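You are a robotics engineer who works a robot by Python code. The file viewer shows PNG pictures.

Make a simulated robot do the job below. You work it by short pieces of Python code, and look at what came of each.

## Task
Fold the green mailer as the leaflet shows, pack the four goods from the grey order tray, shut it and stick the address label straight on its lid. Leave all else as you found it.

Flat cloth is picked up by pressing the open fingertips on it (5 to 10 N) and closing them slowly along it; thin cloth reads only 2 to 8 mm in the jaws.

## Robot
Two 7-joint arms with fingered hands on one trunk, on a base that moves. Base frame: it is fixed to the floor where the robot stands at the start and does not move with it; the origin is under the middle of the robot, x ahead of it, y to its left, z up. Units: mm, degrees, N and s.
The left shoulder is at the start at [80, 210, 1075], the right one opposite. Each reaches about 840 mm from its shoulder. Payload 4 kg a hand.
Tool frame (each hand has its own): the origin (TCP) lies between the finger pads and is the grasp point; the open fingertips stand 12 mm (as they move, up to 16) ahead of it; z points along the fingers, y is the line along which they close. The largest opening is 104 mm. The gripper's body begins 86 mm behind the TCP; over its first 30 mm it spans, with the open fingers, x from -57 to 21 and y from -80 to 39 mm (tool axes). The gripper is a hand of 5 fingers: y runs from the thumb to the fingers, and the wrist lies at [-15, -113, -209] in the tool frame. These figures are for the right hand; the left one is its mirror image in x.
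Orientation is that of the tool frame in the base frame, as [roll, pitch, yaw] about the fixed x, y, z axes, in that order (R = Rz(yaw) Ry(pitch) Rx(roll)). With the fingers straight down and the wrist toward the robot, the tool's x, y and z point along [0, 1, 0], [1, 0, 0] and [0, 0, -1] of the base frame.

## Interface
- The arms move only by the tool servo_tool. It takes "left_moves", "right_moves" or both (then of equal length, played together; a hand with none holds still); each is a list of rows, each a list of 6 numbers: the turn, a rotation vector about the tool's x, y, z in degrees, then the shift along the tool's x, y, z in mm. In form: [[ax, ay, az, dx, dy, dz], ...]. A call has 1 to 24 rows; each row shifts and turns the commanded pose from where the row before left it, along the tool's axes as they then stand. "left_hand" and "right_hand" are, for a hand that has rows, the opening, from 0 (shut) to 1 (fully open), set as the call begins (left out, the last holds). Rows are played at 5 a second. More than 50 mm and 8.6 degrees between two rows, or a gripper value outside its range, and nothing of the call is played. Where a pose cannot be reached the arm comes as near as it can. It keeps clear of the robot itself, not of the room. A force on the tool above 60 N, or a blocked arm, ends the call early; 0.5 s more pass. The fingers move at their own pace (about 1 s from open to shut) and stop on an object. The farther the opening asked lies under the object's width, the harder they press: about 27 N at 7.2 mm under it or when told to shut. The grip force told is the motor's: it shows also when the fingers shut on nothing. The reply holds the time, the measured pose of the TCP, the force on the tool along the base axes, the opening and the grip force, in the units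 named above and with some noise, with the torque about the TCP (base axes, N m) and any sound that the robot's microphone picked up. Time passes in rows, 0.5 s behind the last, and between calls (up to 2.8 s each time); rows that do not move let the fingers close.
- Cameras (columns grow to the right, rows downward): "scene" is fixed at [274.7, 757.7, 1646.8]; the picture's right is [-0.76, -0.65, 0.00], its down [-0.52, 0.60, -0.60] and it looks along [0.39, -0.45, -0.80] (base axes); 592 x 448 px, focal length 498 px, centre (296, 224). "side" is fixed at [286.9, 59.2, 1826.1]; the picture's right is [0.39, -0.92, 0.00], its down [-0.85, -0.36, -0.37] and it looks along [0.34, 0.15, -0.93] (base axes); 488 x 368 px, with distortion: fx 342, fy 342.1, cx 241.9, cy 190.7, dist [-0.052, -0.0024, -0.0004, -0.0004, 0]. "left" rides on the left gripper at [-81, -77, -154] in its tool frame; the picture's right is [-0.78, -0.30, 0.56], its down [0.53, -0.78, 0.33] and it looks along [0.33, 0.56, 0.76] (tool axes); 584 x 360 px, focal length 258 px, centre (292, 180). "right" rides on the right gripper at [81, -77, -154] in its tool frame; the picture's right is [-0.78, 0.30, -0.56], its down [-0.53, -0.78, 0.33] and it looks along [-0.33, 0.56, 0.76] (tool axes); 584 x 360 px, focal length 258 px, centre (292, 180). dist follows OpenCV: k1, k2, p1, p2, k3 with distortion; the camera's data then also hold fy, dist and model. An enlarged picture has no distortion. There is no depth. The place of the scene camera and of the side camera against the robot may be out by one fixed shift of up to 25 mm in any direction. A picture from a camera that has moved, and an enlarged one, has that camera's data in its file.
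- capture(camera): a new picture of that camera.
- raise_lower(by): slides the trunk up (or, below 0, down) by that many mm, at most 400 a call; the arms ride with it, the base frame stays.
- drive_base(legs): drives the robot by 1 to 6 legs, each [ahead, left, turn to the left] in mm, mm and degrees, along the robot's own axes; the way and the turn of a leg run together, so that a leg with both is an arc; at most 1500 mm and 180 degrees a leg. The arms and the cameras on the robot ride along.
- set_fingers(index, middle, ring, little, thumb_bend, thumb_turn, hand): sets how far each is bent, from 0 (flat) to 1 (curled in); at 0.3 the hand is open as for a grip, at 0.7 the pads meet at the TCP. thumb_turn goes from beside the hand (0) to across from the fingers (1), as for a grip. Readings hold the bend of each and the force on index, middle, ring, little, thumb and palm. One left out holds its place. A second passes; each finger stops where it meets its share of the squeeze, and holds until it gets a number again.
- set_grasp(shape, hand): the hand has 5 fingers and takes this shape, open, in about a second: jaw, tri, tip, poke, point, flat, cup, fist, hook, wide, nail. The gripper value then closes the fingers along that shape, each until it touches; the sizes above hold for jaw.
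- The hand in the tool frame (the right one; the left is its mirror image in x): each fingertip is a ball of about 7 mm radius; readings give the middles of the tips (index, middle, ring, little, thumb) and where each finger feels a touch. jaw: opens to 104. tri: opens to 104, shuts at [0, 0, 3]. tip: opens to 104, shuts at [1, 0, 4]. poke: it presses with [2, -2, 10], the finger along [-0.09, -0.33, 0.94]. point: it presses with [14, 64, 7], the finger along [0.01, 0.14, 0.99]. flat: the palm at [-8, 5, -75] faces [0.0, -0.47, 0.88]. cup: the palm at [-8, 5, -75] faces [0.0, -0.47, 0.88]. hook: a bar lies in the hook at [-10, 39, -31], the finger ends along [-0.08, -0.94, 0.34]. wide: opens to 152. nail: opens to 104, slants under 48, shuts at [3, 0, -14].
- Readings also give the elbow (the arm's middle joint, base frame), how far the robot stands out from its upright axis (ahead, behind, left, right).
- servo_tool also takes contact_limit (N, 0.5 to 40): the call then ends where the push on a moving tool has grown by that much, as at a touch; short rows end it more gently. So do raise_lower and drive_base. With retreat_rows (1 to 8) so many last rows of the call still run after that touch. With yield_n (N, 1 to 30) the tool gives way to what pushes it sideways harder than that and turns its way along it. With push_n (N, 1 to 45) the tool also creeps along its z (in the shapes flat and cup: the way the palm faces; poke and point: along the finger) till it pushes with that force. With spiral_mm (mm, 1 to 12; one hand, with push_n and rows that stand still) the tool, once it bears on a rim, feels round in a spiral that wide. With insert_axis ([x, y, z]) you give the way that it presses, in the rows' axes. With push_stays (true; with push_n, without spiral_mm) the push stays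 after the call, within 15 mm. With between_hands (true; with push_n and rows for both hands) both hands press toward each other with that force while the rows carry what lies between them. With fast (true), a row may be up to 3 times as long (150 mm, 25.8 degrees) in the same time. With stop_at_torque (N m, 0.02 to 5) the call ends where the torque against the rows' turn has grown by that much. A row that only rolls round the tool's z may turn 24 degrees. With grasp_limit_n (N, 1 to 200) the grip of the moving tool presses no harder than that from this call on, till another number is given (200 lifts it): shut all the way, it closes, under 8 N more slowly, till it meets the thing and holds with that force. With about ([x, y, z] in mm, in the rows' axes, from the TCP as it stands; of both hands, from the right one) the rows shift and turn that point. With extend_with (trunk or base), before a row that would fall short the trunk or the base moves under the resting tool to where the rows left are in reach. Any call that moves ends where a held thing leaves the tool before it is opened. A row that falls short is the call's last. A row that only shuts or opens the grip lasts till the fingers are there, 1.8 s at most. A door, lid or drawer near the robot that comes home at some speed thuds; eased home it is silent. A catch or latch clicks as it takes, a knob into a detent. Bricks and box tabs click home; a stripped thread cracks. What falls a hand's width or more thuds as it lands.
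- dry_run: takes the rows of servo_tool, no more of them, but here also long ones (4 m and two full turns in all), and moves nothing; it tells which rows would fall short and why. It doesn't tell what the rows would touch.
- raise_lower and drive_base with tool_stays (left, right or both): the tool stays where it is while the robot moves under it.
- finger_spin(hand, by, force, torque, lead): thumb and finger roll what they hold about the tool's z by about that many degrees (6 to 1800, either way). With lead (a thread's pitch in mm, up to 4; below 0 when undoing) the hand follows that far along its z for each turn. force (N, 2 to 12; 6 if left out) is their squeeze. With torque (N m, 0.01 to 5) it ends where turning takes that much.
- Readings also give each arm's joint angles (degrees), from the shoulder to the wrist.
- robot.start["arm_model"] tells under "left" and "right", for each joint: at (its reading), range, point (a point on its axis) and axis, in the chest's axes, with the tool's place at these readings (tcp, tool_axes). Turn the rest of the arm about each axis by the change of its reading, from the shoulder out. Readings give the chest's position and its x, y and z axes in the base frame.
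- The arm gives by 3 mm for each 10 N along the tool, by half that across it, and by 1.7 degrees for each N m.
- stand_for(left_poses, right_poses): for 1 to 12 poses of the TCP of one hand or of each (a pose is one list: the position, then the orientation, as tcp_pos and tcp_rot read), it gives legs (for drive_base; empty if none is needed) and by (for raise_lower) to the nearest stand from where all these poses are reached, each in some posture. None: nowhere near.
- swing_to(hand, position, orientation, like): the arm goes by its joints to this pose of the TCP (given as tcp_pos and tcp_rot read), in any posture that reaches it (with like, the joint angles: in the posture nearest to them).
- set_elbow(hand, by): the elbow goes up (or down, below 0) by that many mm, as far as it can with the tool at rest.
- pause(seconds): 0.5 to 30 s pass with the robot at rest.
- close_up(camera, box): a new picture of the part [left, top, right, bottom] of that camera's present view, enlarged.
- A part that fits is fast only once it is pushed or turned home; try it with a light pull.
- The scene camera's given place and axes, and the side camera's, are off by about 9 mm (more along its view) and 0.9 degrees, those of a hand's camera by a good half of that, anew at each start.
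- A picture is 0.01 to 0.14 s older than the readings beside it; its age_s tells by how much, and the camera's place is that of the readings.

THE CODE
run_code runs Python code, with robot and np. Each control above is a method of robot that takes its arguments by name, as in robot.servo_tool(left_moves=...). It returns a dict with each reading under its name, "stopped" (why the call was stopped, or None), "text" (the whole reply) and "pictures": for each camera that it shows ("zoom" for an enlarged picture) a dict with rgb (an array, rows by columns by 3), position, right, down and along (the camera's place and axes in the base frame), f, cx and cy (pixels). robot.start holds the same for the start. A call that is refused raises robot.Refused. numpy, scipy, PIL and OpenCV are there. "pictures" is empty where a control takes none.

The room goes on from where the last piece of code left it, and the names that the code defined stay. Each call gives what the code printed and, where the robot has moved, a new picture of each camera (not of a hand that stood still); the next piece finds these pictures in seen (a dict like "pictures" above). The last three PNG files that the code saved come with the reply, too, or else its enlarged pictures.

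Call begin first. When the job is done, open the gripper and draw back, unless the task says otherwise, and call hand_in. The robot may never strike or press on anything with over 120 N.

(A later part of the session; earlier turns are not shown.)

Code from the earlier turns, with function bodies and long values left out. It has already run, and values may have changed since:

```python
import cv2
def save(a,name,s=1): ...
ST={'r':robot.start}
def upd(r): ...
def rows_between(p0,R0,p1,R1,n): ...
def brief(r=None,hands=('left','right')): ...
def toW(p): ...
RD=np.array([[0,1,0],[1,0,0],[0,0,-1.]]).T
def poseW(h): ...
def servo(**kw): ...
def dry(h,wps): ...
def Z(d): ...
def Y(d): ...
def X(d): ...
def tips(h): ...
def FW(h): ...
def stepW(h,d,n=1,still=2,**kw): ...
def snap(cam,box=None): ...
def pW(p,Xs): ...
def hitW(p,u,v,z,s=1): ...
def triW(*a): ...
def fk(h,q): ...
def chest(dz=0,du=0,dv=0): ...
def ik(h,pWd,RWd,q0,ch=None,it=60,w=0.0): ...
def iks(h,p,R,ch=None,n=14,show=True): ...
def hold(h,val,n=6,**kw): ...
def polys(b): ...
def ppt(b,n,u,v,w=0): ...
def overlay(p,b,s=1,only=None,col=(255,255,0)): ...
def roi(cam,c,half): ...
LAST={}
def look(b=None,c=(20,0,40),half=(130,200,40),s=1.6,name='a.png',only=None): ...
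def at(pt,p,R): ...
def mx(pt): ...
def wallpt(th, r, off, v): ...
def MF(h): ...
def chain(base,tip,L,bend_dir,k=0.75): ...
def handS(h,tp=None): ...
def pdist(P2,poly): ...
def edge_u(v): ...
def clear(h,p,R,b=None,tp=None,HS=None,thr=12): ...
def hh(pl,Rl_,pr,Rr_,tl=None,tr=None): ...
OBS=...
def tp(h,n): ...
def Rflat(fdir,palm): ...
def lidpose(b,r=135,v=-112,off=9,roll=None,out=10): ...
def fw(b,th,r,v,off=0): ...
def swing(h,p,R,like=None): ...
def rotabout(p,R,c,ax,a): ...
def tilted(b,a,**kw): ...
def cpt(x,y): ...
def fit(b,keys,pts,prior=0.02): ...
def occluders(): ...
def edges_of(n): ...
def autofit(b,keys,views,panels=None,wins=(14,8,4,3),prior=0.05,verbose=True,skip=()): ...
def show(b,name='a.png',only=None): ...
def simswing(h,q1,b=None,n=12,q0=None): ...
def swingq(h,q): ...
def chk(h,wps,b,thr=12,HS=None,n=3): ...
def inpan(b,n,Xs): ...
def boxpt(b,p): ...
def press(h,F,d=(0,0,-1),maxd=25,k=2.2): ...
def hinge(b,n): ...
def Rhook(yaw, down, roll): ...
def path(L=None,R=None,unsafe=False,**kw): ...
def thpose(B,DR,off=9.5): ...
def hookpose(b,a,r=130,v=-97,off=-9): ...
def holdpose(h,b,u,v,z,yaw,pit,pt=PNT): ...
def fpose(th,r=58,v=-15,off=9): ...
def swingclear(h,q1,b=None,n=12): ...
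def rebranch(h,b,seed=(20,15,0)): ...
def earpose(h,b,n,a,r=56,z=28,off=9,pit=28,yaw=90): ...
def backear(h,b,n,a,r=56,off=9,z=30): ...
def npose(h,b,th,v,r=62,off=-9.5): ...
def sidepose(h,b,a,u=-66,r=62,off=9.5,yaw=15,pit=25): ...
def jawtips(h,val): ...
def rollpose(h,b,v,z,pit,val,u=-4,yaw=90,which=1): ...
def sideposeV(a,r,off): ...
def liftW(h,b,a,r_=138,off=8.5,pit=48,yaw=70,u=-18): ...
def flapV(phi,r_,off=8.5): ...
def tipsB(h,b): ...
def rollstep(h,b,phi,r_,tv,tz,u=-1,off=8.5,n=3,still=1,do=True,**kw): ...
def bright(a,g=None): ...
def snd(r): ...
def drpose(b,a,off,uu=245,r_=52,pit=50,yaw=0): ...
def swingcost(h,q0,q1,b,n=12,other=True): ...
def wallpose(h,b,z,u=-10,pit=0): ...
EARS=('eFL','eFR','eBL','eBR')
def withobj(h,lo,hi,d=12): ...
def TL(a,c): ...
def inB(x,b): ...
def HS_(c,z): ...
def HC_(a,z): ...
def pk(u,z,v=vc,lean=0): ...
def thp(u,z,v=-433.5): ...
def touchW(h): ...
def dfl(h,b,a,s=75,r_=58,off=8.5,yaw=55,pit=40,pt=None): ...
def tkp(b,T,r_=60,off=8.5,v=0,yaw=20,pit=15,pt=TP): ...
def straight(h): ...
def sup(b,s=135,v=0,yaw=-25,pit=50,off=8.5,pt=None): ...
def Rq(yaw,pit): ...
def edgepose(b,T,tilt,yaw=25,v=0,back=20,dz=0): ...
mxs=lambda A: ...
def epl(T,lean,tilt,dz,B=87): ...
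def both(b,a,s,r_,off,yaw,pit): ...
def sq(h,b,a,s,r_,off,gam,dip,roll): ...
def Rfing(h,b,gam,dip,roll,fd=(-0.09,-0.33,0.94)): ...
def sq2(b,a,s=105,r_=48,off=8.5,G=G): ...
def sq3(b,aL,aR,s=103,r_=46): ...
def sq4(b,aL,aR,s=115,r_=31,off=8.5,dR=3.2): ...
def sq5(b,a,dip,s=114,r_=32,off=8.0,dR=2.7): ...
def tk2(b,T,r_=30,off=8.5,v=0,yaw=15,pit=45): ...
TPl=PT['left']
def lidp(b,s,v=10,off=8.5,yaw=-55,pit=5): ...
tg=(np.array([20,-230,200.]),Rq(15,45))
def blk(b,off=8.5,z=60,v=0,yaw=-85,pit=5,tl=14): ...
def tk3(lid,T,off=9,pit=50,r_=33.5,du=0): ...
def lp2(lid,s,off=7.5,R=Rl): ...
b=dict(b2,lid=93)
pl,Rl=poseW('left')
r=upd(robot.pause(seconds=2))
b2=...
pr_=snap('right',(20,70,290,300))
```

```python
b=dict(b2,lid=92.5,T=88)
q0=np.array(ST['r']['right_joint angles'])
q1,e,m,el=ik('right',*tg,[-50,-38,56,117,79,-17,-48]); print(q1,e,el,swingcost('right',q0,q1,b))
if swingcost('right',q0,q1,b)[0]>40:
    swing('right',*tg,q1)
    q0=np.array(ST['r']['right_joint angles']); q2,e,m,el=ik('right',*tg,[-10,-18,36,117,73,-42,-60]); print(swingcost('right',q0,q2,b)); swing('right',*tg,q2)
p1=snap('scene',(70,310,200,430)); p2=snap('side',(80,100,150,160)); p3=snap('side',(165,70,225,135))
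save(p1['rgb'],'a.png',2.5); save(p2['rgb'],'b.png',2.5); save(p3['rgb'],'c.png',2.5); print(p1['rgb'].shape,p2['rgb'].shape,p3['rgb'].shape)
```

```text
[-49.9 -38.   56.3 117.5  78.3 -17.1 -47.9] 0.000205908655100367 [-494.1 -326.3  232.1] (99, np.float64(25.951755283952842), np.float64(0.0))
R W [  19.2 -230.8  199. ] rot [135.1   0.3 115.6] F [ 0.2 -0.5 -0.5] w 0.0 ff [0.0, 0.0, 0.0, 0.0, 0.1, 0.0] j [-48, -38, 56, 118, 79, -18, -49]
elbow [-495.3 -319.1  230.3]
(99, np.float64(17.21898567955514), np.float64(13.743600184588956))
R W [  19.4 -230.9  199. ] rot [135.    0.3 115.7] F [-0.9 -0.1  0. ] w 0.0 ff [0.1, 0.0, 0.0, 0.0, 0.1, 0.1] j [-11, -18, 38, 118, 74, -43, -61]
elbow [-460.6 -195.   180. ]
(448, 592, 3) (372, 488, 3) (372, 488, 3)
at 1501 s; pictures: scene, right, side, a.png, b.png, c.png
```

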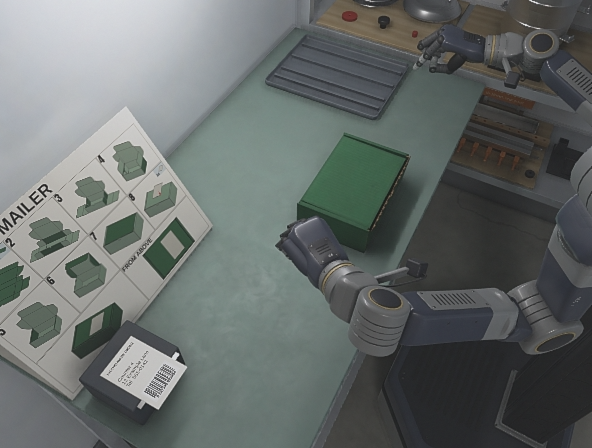

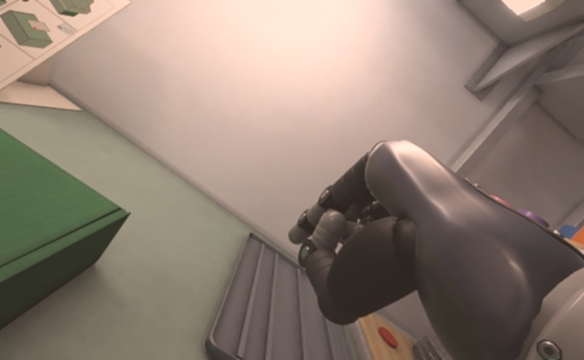

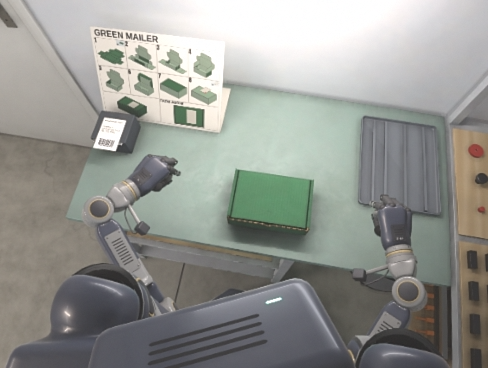

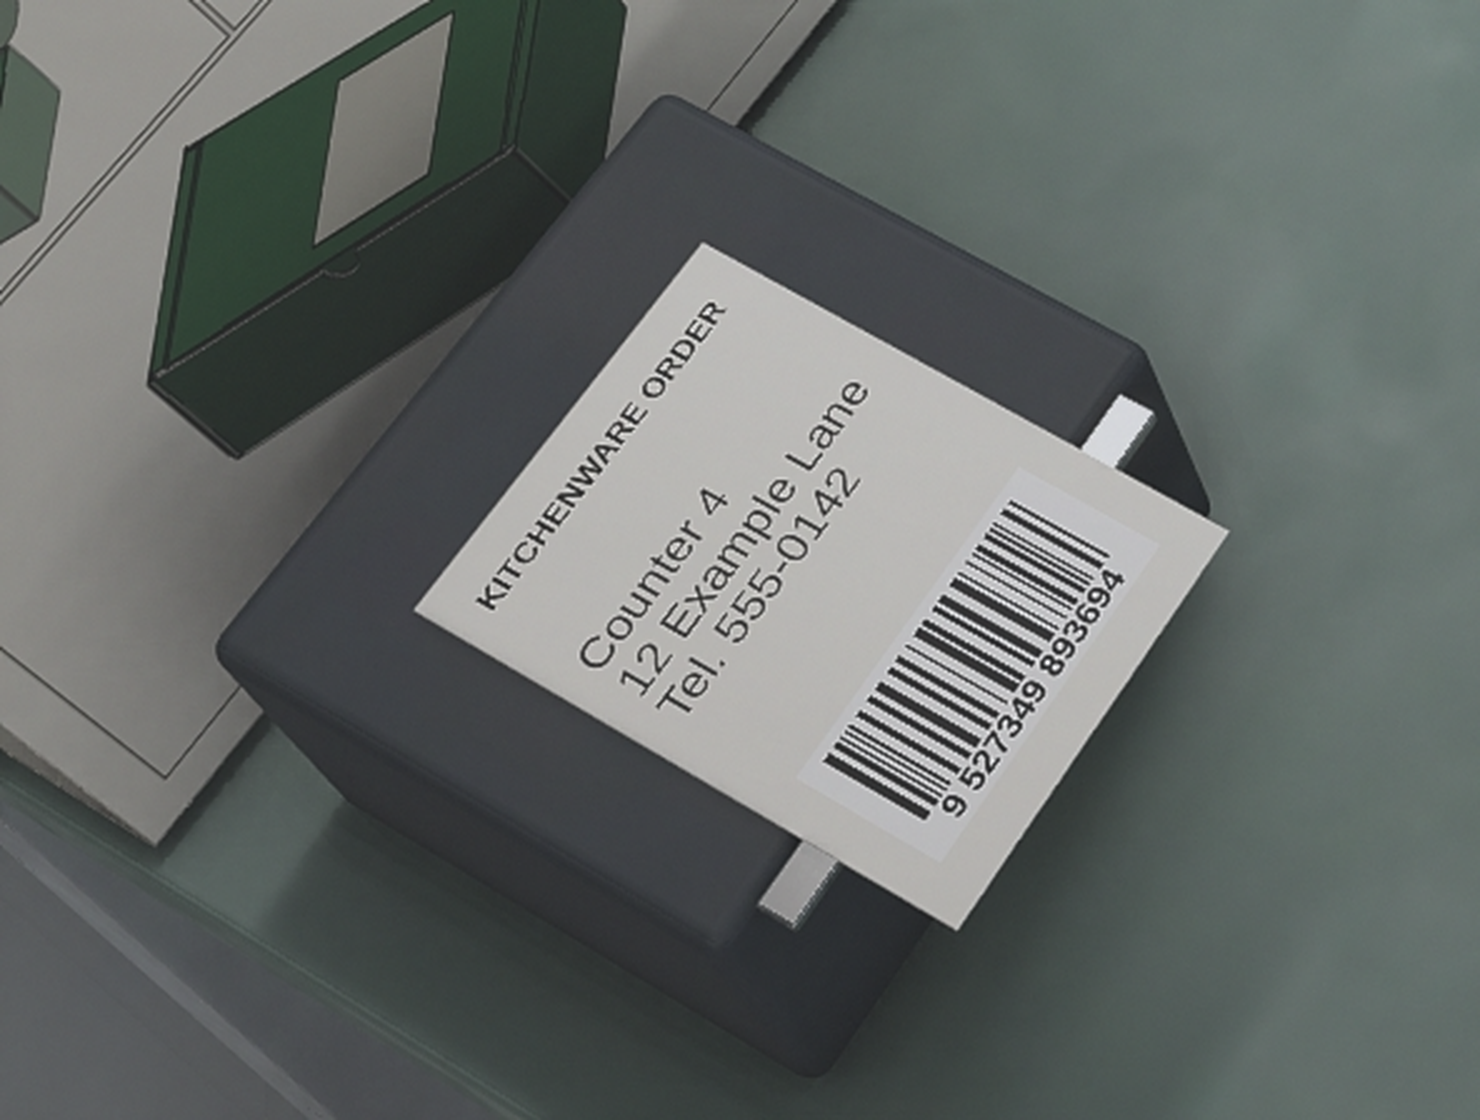

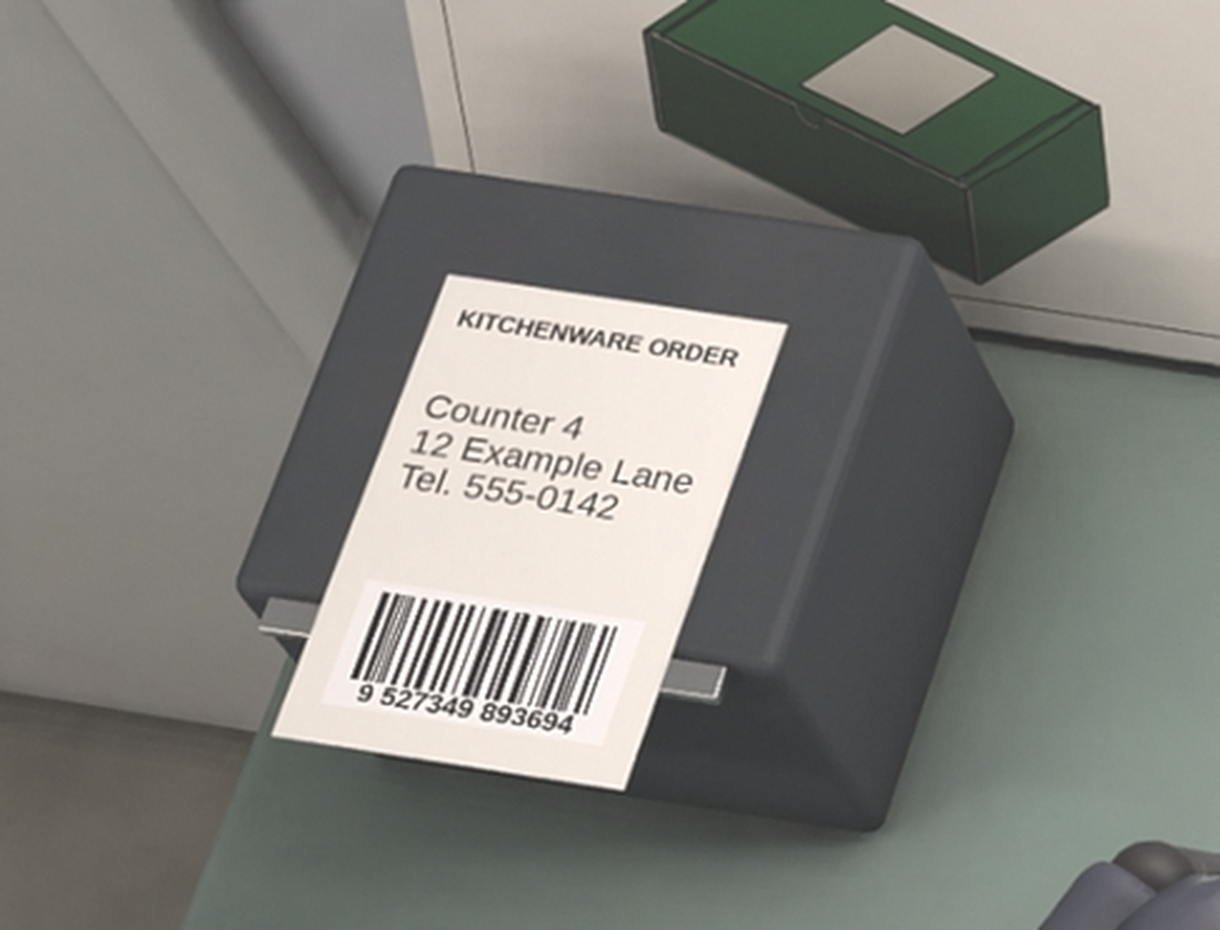

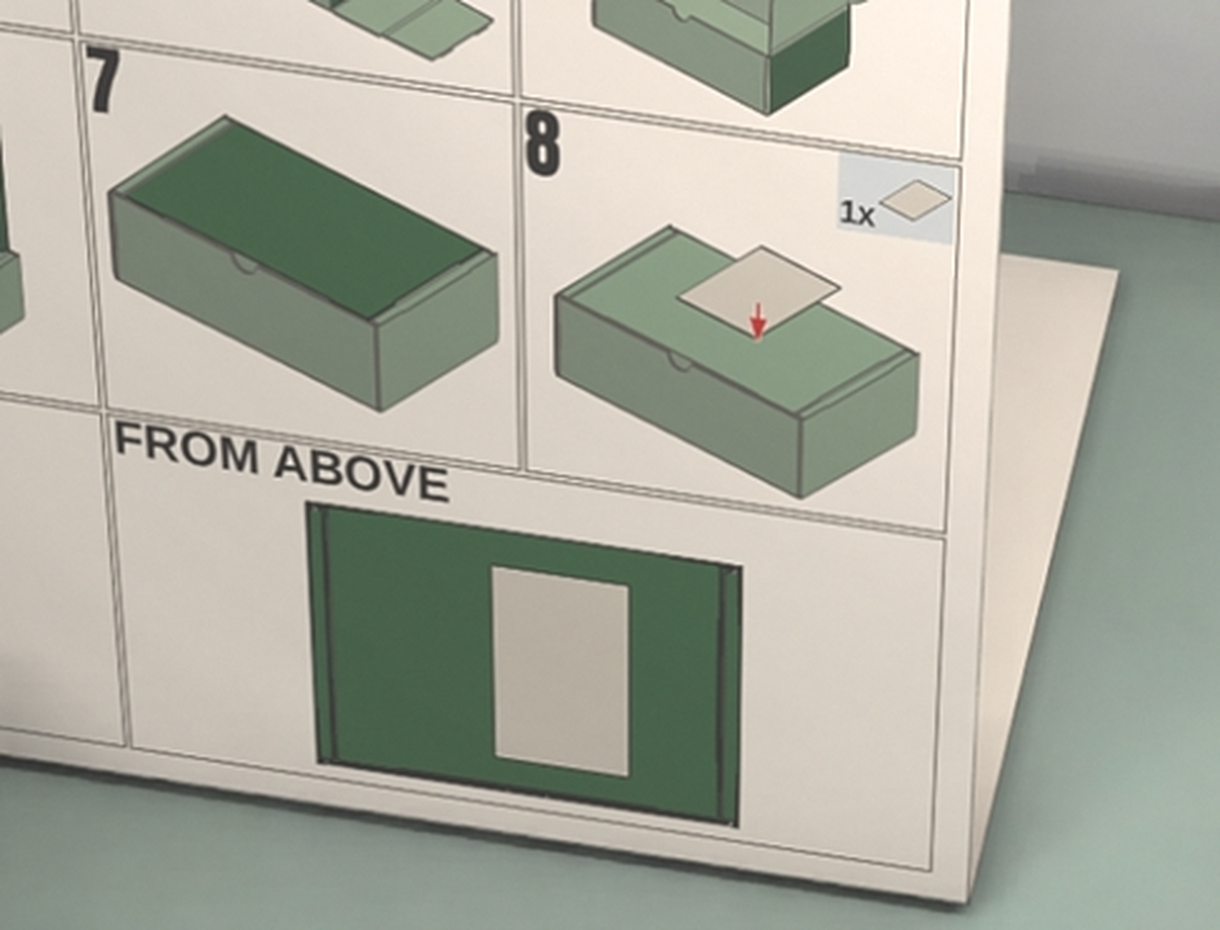

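```python
H=cv2.getPerspectiveTransform(np.float32([(307,503),(742,567),(738,828),(319,762)]),np.float32([(77.4,119),(77.4,-119),(-78.4,-119),(-78.4,119)]))
q=cv2.perspectiveTransform(np.float32([[(491,565),(629,586),(629,777),(496,756),(326,506),(722,565)]]),H)[0]; print(q.round(1),q[:4].mean(0))
def T2(a,c): return triW((p1,*a,2.5),(p2,*c,2.5))
for n,a,c in [('TL',(414,609),(447,275)),('TR',(703,242),(788,324)),('BR',(1229,532),(626,790)),('BL',(958,931),(272,736)),('pBL',(217,648),(403,166)),('pBR',(668,95),(915,238)),('pFR',(1143,347),(775,668)),('pFL',(716,950),(238,585)),('barL0',(760,907),(268,598)),('barL1',(794,924),(260,628)),('barR0',(1121,396),(726,668)),('barR1',(1155,413),(719,696))]:
    print(n,T2(a,c))
print(hitW(p2,876,830,0,2.5),hitW(p2,1014,425,0,2.5),hitW(p1,820,1077,0,2.5)); print(OBS)
```

```text
[[  57.1   17.7]
 [  56.8  -58. ]
 [ -57.5  -57.9]
 [ -57.3   17.1]
 [  77.3  108.4]
 [  76.9 -108.2]] [ -0.2 -20.3]
TL (array([194.3, 615.4,  78. ]), array([0.4, 0.4]))
TR (array([197.6, 539.4,  77.5]), array([0.1, 0.1]))
BR (array([ 83.9, 534.9,  76.5]), array([0.1, 0.1]))
BL (array([ 80.5, 611.1,  77.2]), array([0.2, 0.2]))
pBL (array([220.2, 636.7,  74.9]), array([0.2, 0.2]))
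pBR (array([223.7, 520.1,  76.6]), array([0.5, 0.5]))
pFR (array([118.3, 515.1,  75.1]), array([0.1, 0.1]))
pFL (array([113.8, 632.9,  74.9]), array([0.1, 0.1]))
barL0 (array([111.3, 624.2,  77. ]), array([0., 0.]))
barL1 (array([104.6, 623.5,  76.5]), array([0.2, 0.2]))
barR0 (array([115.6, 524.6,  76.2]), array([0., 0.]))
barR1 (array([108.9, 524. ,  75.7]), array([0.2, 0.2]))
[119.4 518.   -0. ] [225.5 521.3   0. ] [114.8 632.5   0. ]
{'tray': ((90, -520, 0), (420, -235, 20)), 'leaflet': ((255, 238, 0), (420, 700, 330)), 'shelf': ((-700, -900, -800), (600, -540, 1200))}
at 1501 s; pictures: none, as the robot has not moved
```

```python
OBS['printer']=((114,514,0),(226,638,76))
LC=np.array([[194.3,615.4],[197.6,539.4],[83.9,534.9],[80.5,611.1]]); LZ=77.2; LY=2.2
LE=np.r_[LC[2:].mean(0),LZ]  # middle of the free edge
def Rs(yaw,tilt): return Z(yaw)@Y(-90+tilt)@RD@Z(180)
gp=(LE+Z(LY)@[7.5,0,0],Rs(LY,0)); print(gp[0])
def place(b,tilt,dz=0):
    F_=boxpt(b,(56.7,-20.3,77.0+dz)); R=Rs(b['yaw'],tilt); return (F_-R@[0,0,114-7.5],R)
print('pick'); s1=iks('left',*gp,n=30)
print('place',place(b,18)[0]); s2=iks('left',*place(b,18),n=30)
print(ST['r']['left_joint angles'])
TTri=np.array([[-6,25,4],[11,25,4],[28,26,0],[43,25,-14],[0,-26,3.]])
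print(clear('left',*gp,b,tp=TTri,thr=25))
TS=np.array([[-6,7,4],[11,7,4],[27,8,0],[42,10,-12],[0,-8,3.]])
for t in(12,16,20,25): print(t,place(b,t)[0].round(),clear('left',*place(b,t),b,tp=TS,thr=25))
```

```text
[ 89.7 573.3  77.2]
pick
   [ 52  23   1  66  46 -59 115] margin 55 elbow [-298.  310.  177.] 
   [ 34  25  29  66  37 -64 109] margin 51 elbow [-262.  286.  181.] 
   [ 13  40  76  66  15 -72  91] margin 43 elbow [-171.  256.  228.] 
   [  62   23  -14   66 -130   56  -62] margin 34 elbow [-315.  323.  178.] 
place [-14.4   5.  109.9]
   [  -3   75 -117   99   37  -83  -59] margin 30 elbow [-65. 238. 393.] 
   [  67  -26 -104   99  -46  -75 -146] margin 26 elbow [-426.  123.  190.] 
   [ -40   11  -17   99  -27  -90 -125] margin 25 elbow [-326.  214.  163.] 
   [  -5   79 -120   99 -140   81  124] margin 24 elbow [-62. 227. 412.] 
[37.1, 0.7, 6.4, 107.9, 67.6, -81.3, -67.0]
{'table': (19.9, 'mid1'), 'printer': (12.6, 'mid3')}
12 [-17.   5.  99.] {'F': (-7.4, 'mid2'), 'lid': (-5.5, 'mid2'), 'T': (-4.6, 'mid2')}
16 [-15.   5. 106.] {'F': (-2.1, 'mid1'), 'lid': (2.2, 'mid2'), 'T': (2.2, 'mid2')}
20 [-13.   5. 113.] {'F': (6.2, 'mid1'), 'lid': (10.6, 'mid2'), 'T': (10.6, 'mid2')}
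25 [-10.   5. 122.] {'F': (17.8, 'mid1'), 'lid': (21.6, 'mid2'), 'T': (21.6, 'mid2')}
at 1501 s; pictures: none, as the robot has not moved
```

```python
c0,Rc0=chest()
def track(h,q,poses,ch,n=10,w=0.3):
    worst=999;E=0
    for (p0,R0),(p1_,R1) in zip(poses[:-1],poses[1:]):
        for pp,RR in rows_between(p0,R0,p1_,R1,n):
            q,e,m,el=ik(h,pp,RR,q,ch,w=w,it=25); worst=min(worst,m); E=max(E,e)
    return q.round(),round(worst),round(E,1),el.round()
for du,dv,dz in [(0,0,0),(0,0,120),(0,0,200),(-80,0,0),(-80,0,120),(-80,-80,100),(0,-100,150)]:
    ch=(c0+[du,dv,dz],Rc0); pl_=place(b,21); hi=(pl_[0]+[0,0,60],pl_[1])
    print((du,dv,dz)); 
    for q,m,el,k in iks('left',*pl_,ch=ch,n=24,show=False)[:5]: print('    ',q.round(),round(m),el.round())
```

```text
(0, 0, 0)
     [  -2.   78. -117.  100. -137.   81.  120.] 27 [-62. 240. 410.]
     [   4.   63. -105.  100.   30.  -90.  -73.] 25 [-89. 271. 332.]
     [  71.  -28. -106.  100.  -45.  -79. -150.] 22 [-420.  108.  195.]
     [ 68. -44. -90. 100. 125.  67.  20.] 22 [-455.   48.  245.]
     [ -15.   17.  -46.  100.  -16.  -96. -121.] 19 [-284.  229.  170.]
(0, 0, 120)
     [ -50.    7.   -3.   82.  -27.  -72. -119.] 43 [-347.  222.  281.]
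     [  -9.   10.  -51.   82.  -21.  -74. -113.] 41 [-317.  242.  284.]
     [   9.   22.  -83.   82.  -10.  -78. -101.] 37 [-254.  270.  302.]
     [  66.  -20.  -99.   82.  -42.  -61. -136.] 36 [-417.  148.  299.]
     [  -6.   63. -124.   82. -150.   70.  123.] 14 [-85. 223. 457.]
(0, 0, 200)
     [ -47.    8.   -7.   66.  -30.  -59. -111.] 56 [-341.  218.  362.]
     [ -14.   11.  -49.   66.  -24.  -61. -104.] 54 [-311.  237.  364.]
     [  3.  22. -83.  66. -11. -65. -92.] 50 [-250.  258.  382.]
     [  72.  -22.  -96.   66.  -50.  -46. -130.] 35 [-412.  132.  383.]
     [-59.   8.   7.  66. 148.  58.  68.] 16 [-348.  212.  362.]
(-80, 0, 0)
     [   6.   65. -100.   88.   33.  -81.  -86.] 34 [-168.  280.  338.]
     [   1.   79. -113.   88. -135.   72.  106.] 29 [-143.  259.  410.]
     [ -37.   22.   -8.   88.  -20.  -87. -135.] 28 [-360.  179.  176.]
     [ -18.   25.  -34.   88.  -12.  -90. -128.] 25 [-327.  210.  183.]
     [   4.   42.  -73.   88.    9.  -90. -108.] 25 [-245.  266.  233.]
(-80, 0, 120)
     [ -17.   20.  -37.   70.  -16.  -69. -120.] 46 [-351.  219.  294.]
     [  -3.   26.  -62.   70.   -6.  -71. -111.] 44 [-312.  245.  309.]
     [ -41.   17.   -3.   70.  -24.  -66. -128.] 44 [-385.  188.  289.]
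     [-89.  45.  94.  70. 123.  43.  19.] 18 [-455.   21.  369.]
     [ 91. -44. -86.  70. 123.  43.  19.] 16 [-456.   22.  368.]
(-80, -80, 100)
     [  23.   17.  -69.   85.   -9.  -70. -127.] 45 [-371.  201.  272.]
     [  28.   38.  -98.   85.    7.  -71. -104.] 44 [-282.  258.  327.]
     [  -9.    9.  -27.   85.  -17.  -68. -138.] 34 [-408.  158.  262.]
     [ -34.    8.    2.   85.  -19.  -67. -142.] 30 [-420.  140.  261.]
     [-85.  56. 114.  85. 134.  36. -17.] 22 [-435. -101.  401.]
(0, -100, 150)
     [ -24.   -7.  -12.   89.  -25.  -59. -133.] 39 [-408.  160.  316.]
     [  44.   32. -120.   89.   -5.  -68.  -94.] 27 [-248.  264.  364.]
     [ 53. -27. -60.  89. 146.  45.  18.] 18 [-459.   26.  349.]
     [ -5.  -8. -29.  89. 154.  58.  44.] 10 [-416.  148.  317.]
     [ 86. -58. -46.  89. -24. -25. 140.] 8 [-389. -128.  465.]
at 1501 s; pictures: none, as the robot has not moved
```

```python
pre=(np.array([30,470,230.]),Rs(LY+8,-10))
qB,e,m,el=ik('left',*pre,[50,15,-10,80,-130,50,-62]); print(qB.round(),e,m,el)
mid=(np.array([60,380,270.]),Rq(0,60))
qm,e,m,el=ik('left',*mid,ST['r']['left_joint angles'],w=0.3); print(qm.round(),e,m,swingcost('left',qm,qB,b,n=24))
hi=(place(b,21)[0]+[0,150,130],Rs(3,15))
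for s0 in ([-15,17,-46,100,-16,-96,-121],[4,63,-105,100,-150,90,107]):
    qp,e,m,el=ik('left',*hi,s0); print(qp.round(),e,m,el,swingcost('left',qB,qp,b,n=24))
print(track('left',qB,[pre,hi,place(b,21)],(c0,Rc0),n=20))
print(track('left',qB,[pre,(gp[0]+[-50,0,0],gp[1]),gp],(c0,Rc0),n=10))
```

```text
[  54.    1.   -7.  114. -143.   63.  -38.] 8.794126026052978e-05 21.063690626893475 [-368.8  222.   161. ]
[ 36.  -3.   5. 111.  80. -42. -70.] 1.8877922019953434e-05 35.55473695738749 (99, np.float64(208.88255479816274), np.float64(0.0))
[   6.   12.  -39.  132.  -15. -109. -152.] 3.455076900990954e-05 5.716924701117506 [-312.9  249.9  164.6] (99, np.float64(287.51255427303425), np.float64(0.0))
[  37.   80. -102.  132. -143.   94.   98.] 2.237519374722914e-05 15.131561587795204 [-134.4  427.4  411.7] (99, np.float64(170.22084382084816), np.float64(0.0))
(array([-107.,  -26.,   79.,  117., -164.,  104.,  100.]), 0, np.float64(445.5), array([-337.,  369.,  194.]))
(array([  71.,   24.,  -28.,   66., -125.,   53.,  -59.]), 23, np.float64(0.0), array([-332.,  338.,  181.]))
at 1501 s; pictures: none, as the robot has not moved
```

```python
def fkW(h,q):
    c,Rc=chest(); p,R,pts,_=fk(h,q); return c+Rc@p,Rc@R
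q0=np.array(ST['r']['left_joint angles'])
qa=qB.copy(); qa[4:]=[-30,0,-50]; qa[3]=112
for x,y in((q0,qa),(qa,qB)): print(swingcost('left',x,y,b,n=24))
print(fkW('left',qa)[0])
r=upd(robot.set_grasp(shape='tri',hand='left')); r=upd(robot.pause(seconds=1)); print(r['left_fingertips'],r['left_bend'])
r=hold('left',0.3,n=7); print(r['left_fingertips'],r['left_gripper_width'])
for x,y in((q0,qa),(qa,qB)): print(swingcost('left',x,y,b,n=24))
print(clear('left',*gp,b,thr=25))
```

```text
(99, np.float64(127.90111789211669), np.float64(25.74231851073813))
(99, np.float64(113.64346403474259), np.float64(0.0))
[-57.  605.7 368.6]
[[-8.1, 57.2, 3.4], [7.9, 59.7, 3.4], [25.2, -7.0, -54.5], [36.2, -7.5, -62.8], [-0.5, -60.4, 0.6]] [0.31, 0.3, 0.95, 0.96, 0.34, 0.97]
[[-8.7, 22.8, 4.2], [9.5, 22.2, 3.6], [25.2, -7.0, -54.5], [35.8, -8.2, -61.2], [0.4, -23.3, 3.8]] 31.3
(99, np.float64(127.90293866270143), np.float64(25.757073374948504))
(99, np.float64(113.64118812548269), np.float64(0.0))
{'table': (21.5, 'mid1'), 'printer': (13.0, 'mid3')}
at 1506 s; pictures: scene, left, side
```

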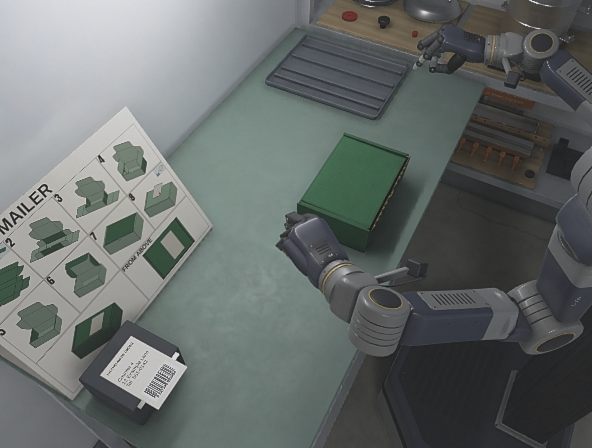

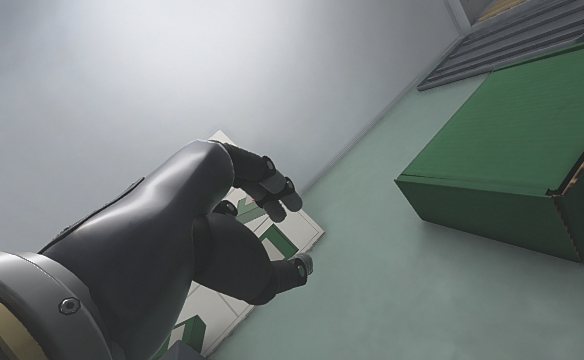

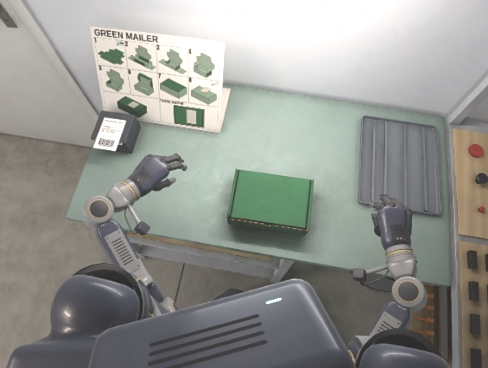

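```python
qa[4:]=[-20,-12,-55]
print(swingcost('left',q0,qa,b,n=24),swingcost('left',qa,qB,b,n=24))
swing('left',*fkW('left',qa),qa)
swing('left',*pre,qB)
hi=(place(b,21)[0]+[0,120,90],Rs(3,18))
print(dry('left',[hi,place(b,21)])[:400])
print(dry('left',[(gp[0]+[-70,0,30],gp[1]),gp])[:200])
```

```text
(99, np.float64(104.36067555167097), np.float64(27.376799280664727)) (99, np.float64(140.64087727382557), np.float64(0.0))
L W [-62.4 622.  320.1] rot [  91.1  -70.5 -173.8] F [-0.7 -0.1  1. ] w 31.3 ff [0.0, 0.0, 0.0, 0.0, 0.0, 0.0] j [37, 1, 10, 112, -15, -12, -60]
elbow [-367.7  219.9  162.4]
L W [ 30.1 471.2 230.4] rot [-80.1   0.1 -69.1] F [-0.2  0.5 -0.4] w 31.3 ff [0.1, 0.0, 0.1, 0.0, 0.0, 0.0] j [37, 1, 10, 114, -143, 63, -38]
elbow [-367.7  219.9  162.4]
left hand would fall short: row 1, 2 (row 1: joint 5 at its end (1 is at the shoulder); short by 237.0 mm and 19.0 degrees; another posture of the arm reaches the last pose; with extend_with the robot looks for a place from which the rows are in reach)
left fingertips at the last pose, as now bent (base frame): [[591.0, 102.0, 874.0], [596.0, 84.0, 874.0], [556.0, 58.0, 923.0], [554.0, 46.0, 926.0
every row is in reach
left fingertips at the last pose, as now bent (base frame): [[593.0, 681.0, 835.0], [597.0, 664.0, 835.0], [543.0, 635.0, 865.0], [540.0, 623.0, 866.0], [594.0, 672.0, 881.0]]
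at 1512 s; pictures: scene, left, side
```

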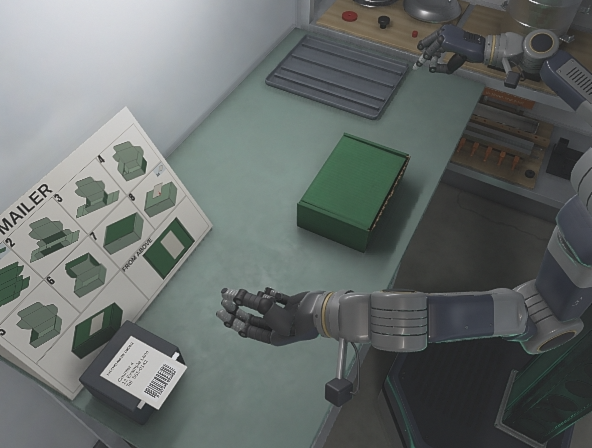

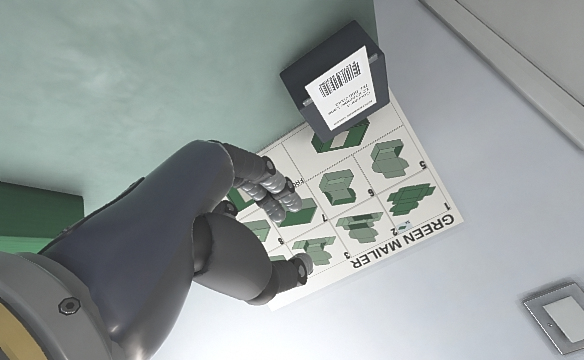

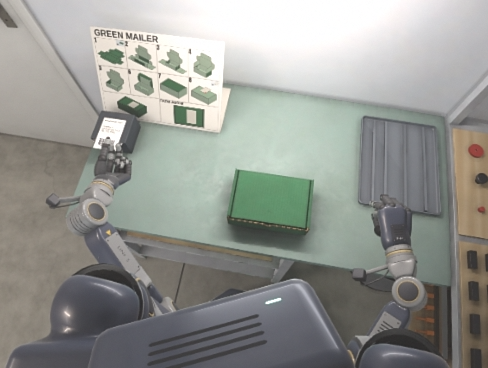

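```python
w=[(gp[0]+[-70,-10,50],Rs(LY,0)),(gp[0]+Z(LY)@[-42,0,0],gp[1])]
if chk('left',w,b,thr=22,n=8): r=path(L=w,step=20); brief(r,['left'])
def drawpts(p,P,s=2,g=1.2,closed=True):
    im=bright(cv2.resize(p['rgb'],None,fx=s,fy=s,interpolation=cv2.INTER_CUBIC),g).copy()
    for x in (pW(p,np.array(P,float))+0.5)*s-0.5: cv2.drawMarker(im,(int(round(x[0])),int(round(x[1]))),(255,0,0),cv2.MARKER_CROSS,14,1)
    return im
LC3=np.c_[LC,np.full(4,LZ)]
pl_=snap('left',(230,130,450,330)); save(drawpts(pl_,np.vstack([LC3,tips('left')[[0,1,4]]]),2.5),'a.png')
p1=snap('scene',(110,310,260,430)); save(drawpts(p1,np.vstack([LC3,tips('left')[[0,1,4]]]),2.2),'b.png')
p2=snap('side',(75,115,145,185)); save(drawpts(p2,np.vstack([LC3,tips('left')[[0,1,4]]]),2.2),'c.png')
print(tips('left'))
```

```text
left every row is in reach | {'table': (21.5, 'mid1', [48.0, 572.0, 77.0])}
L W [ 46.3 570.2  76.7] rot [-89.8  -0.1 -76.7] F [-0.6 -0.3 -0.3] w 31.3 ff [0.0, 0.1, 0.0, 0.0, 0.1, 0.0] j [47, 18, 16, 73, -136, 66, -71]
[[ 50.2 579.   53.9]
 [ 50.4 560.8  54.5]
 [ -7.1 542.6  83.6]
 [-13.3 531.7  84.7]
 [ 49.  570.1  99.6]]
at 1514 s; pictures: scene, left, side, a.png, b.png, c.png
```

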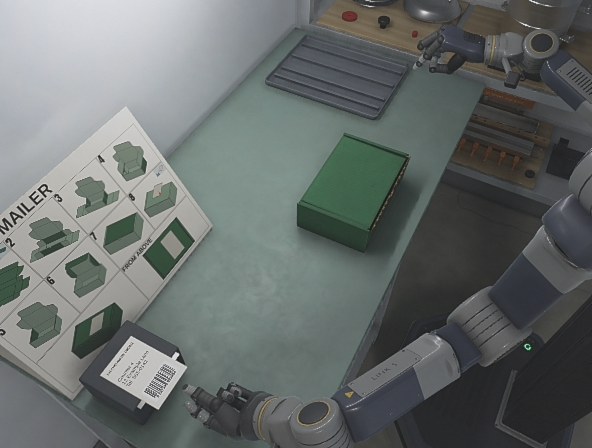

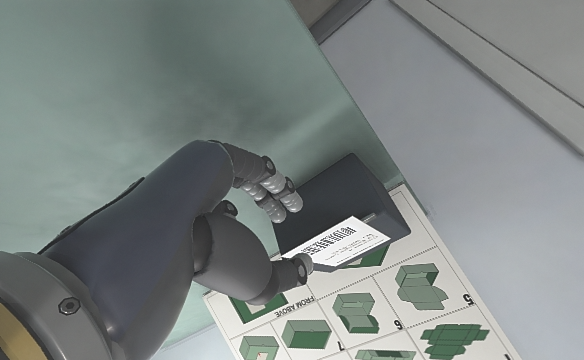

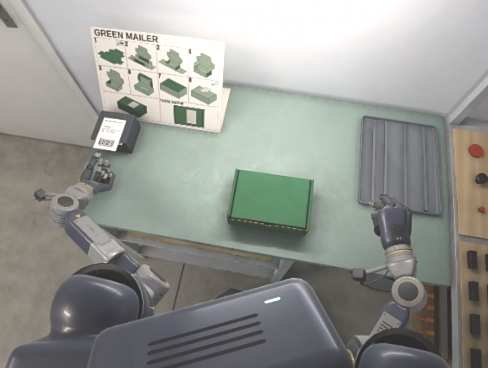

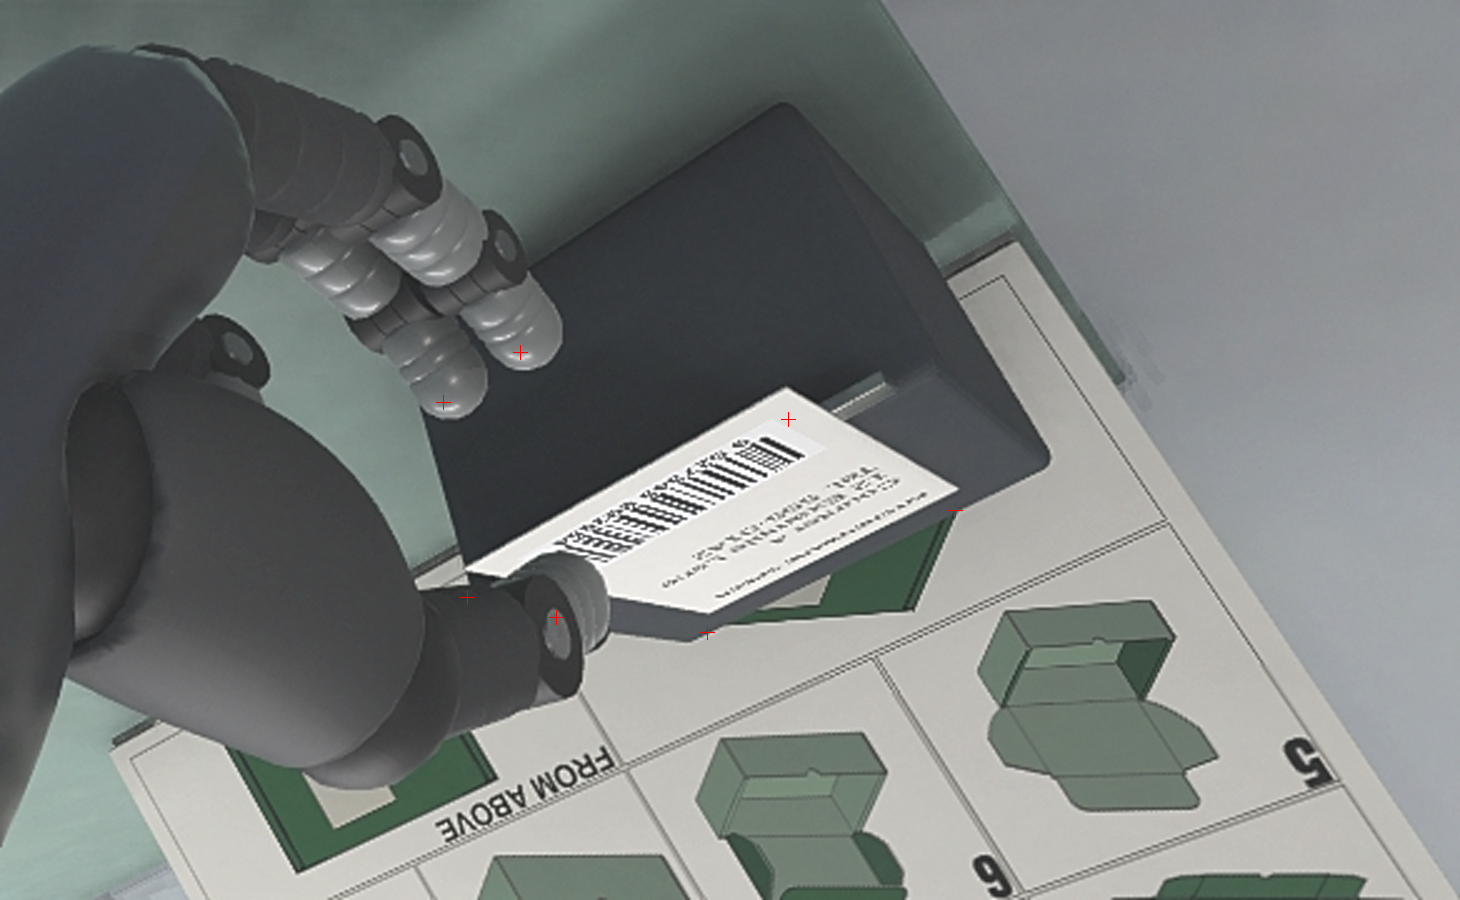

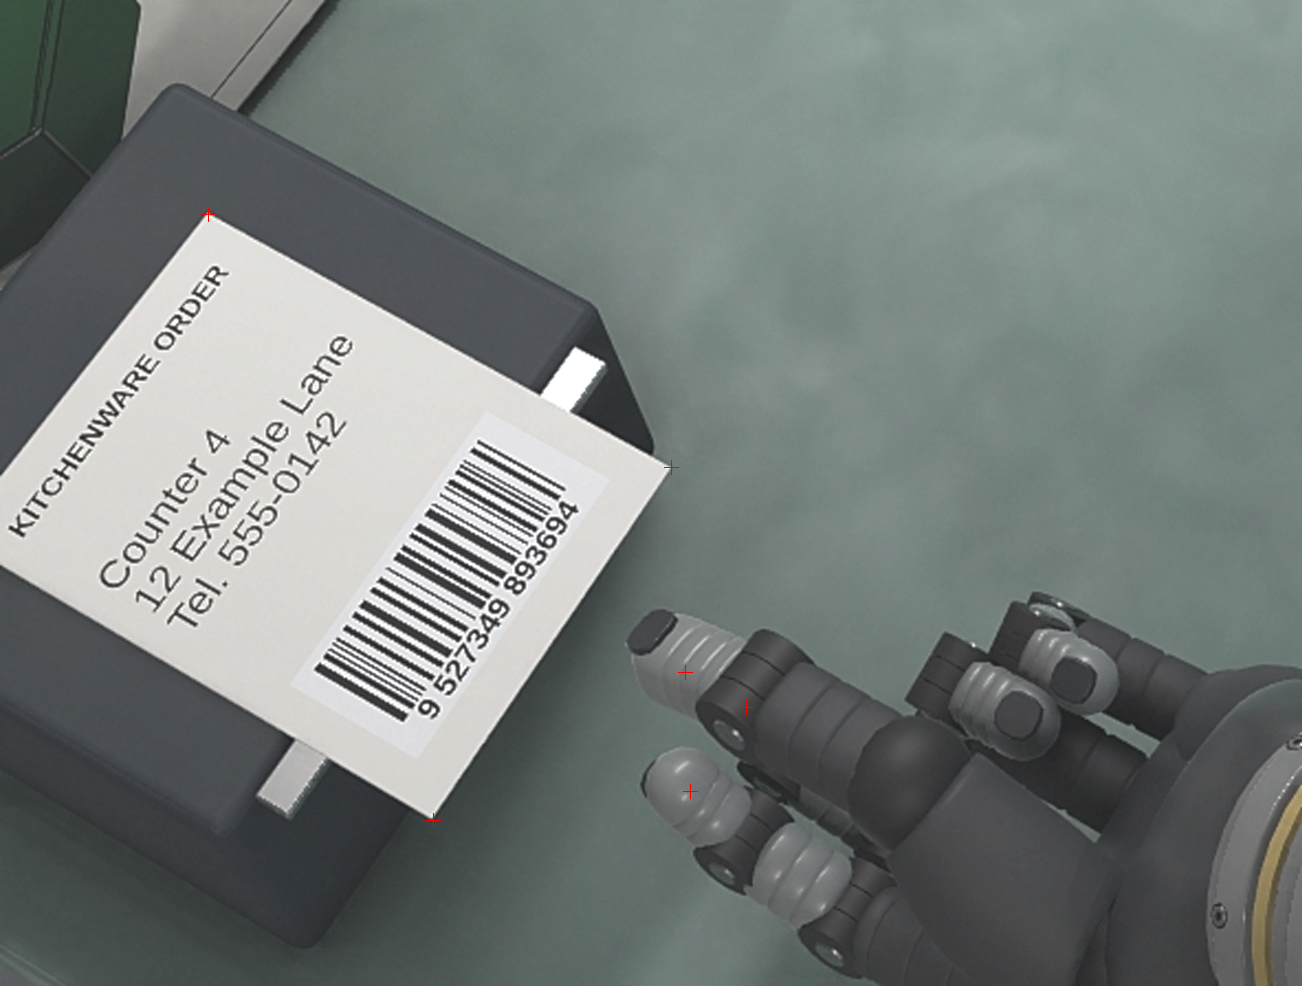

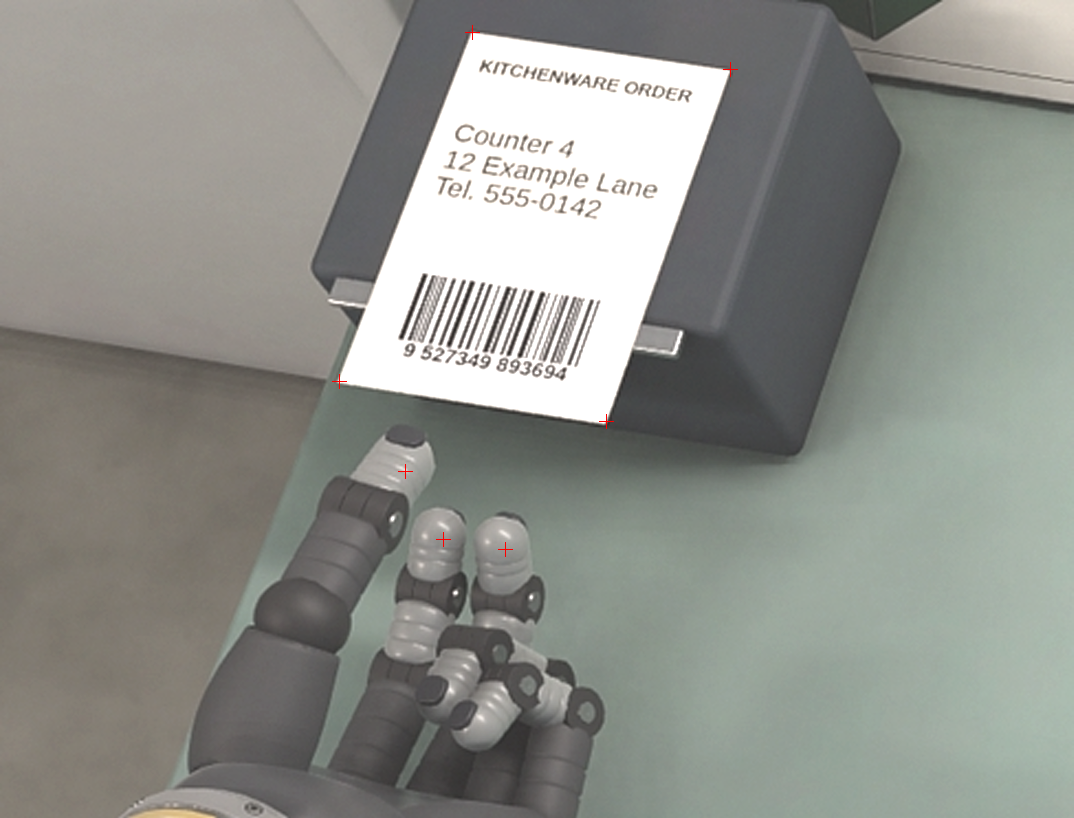

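```python
g=(gp[0]+[-2.0,0.5,-1.0],gp[1])
r=path(L=[(g[0]+[-15,0,0],g[1]),g],step=5); r=upd(robot.pause(seconds=0.5)); brief(r,['left'])
r=servo(left_moves=[[0]*6]*12,left_hand=0.0,grasp_limit_n=6); brief(r,['left']); print(r['left_fingertips'],r.get('left_touch'),r['left_finger_force'],MF('left'))
pl_=snap('left',(230,130,450,330)); save(drawpts(pl_,np.vstack([LC3,tips('left')[[0,1,4]]]),2.2),'a.png')
p1=snap('scene',(90,310,240,430)); save(drawpts(p1,np.vstack([LC3,tips('left')[[0,1,4]]]),2.0),'b.png')
```

```text
L W [ 89.7 573.8  75. ] rot [-89.8  -0.2 -77.4] F [ 0.   0.7 -0.6] w 31.3 ff [0.1, 0.0, 0.0, 0.0, 0.0, 0.0] j [44, 23, 14, 66, -137, 62, -69]
L W [ 89.6 573.8  75. ] rot [-89.9  -0.2 -77.2] F [-0.5  0.7  0. ] w 0.3 ff [2.5, 3.2, 0.0, 0.0, 5.7, 0.1] j [44, 23, 14, 66, -137, 62, -69]
[[-8.1, 5.0, 3.6], [8.7, 3.7, 4.3], [24.8, -3.4, -66.3], [36.9, -6.3, -70.2], [-0.2, -6.9, 3.0]] [[-8.7, -0.6, 4.1], [8.8, -2.4, 2.6], None, None, [0.5, -2.0, 3.3]] 6.0 [ 0. -0. -0.]
at 1520 s; pictures: scene, left, side, a.png, b.png
```

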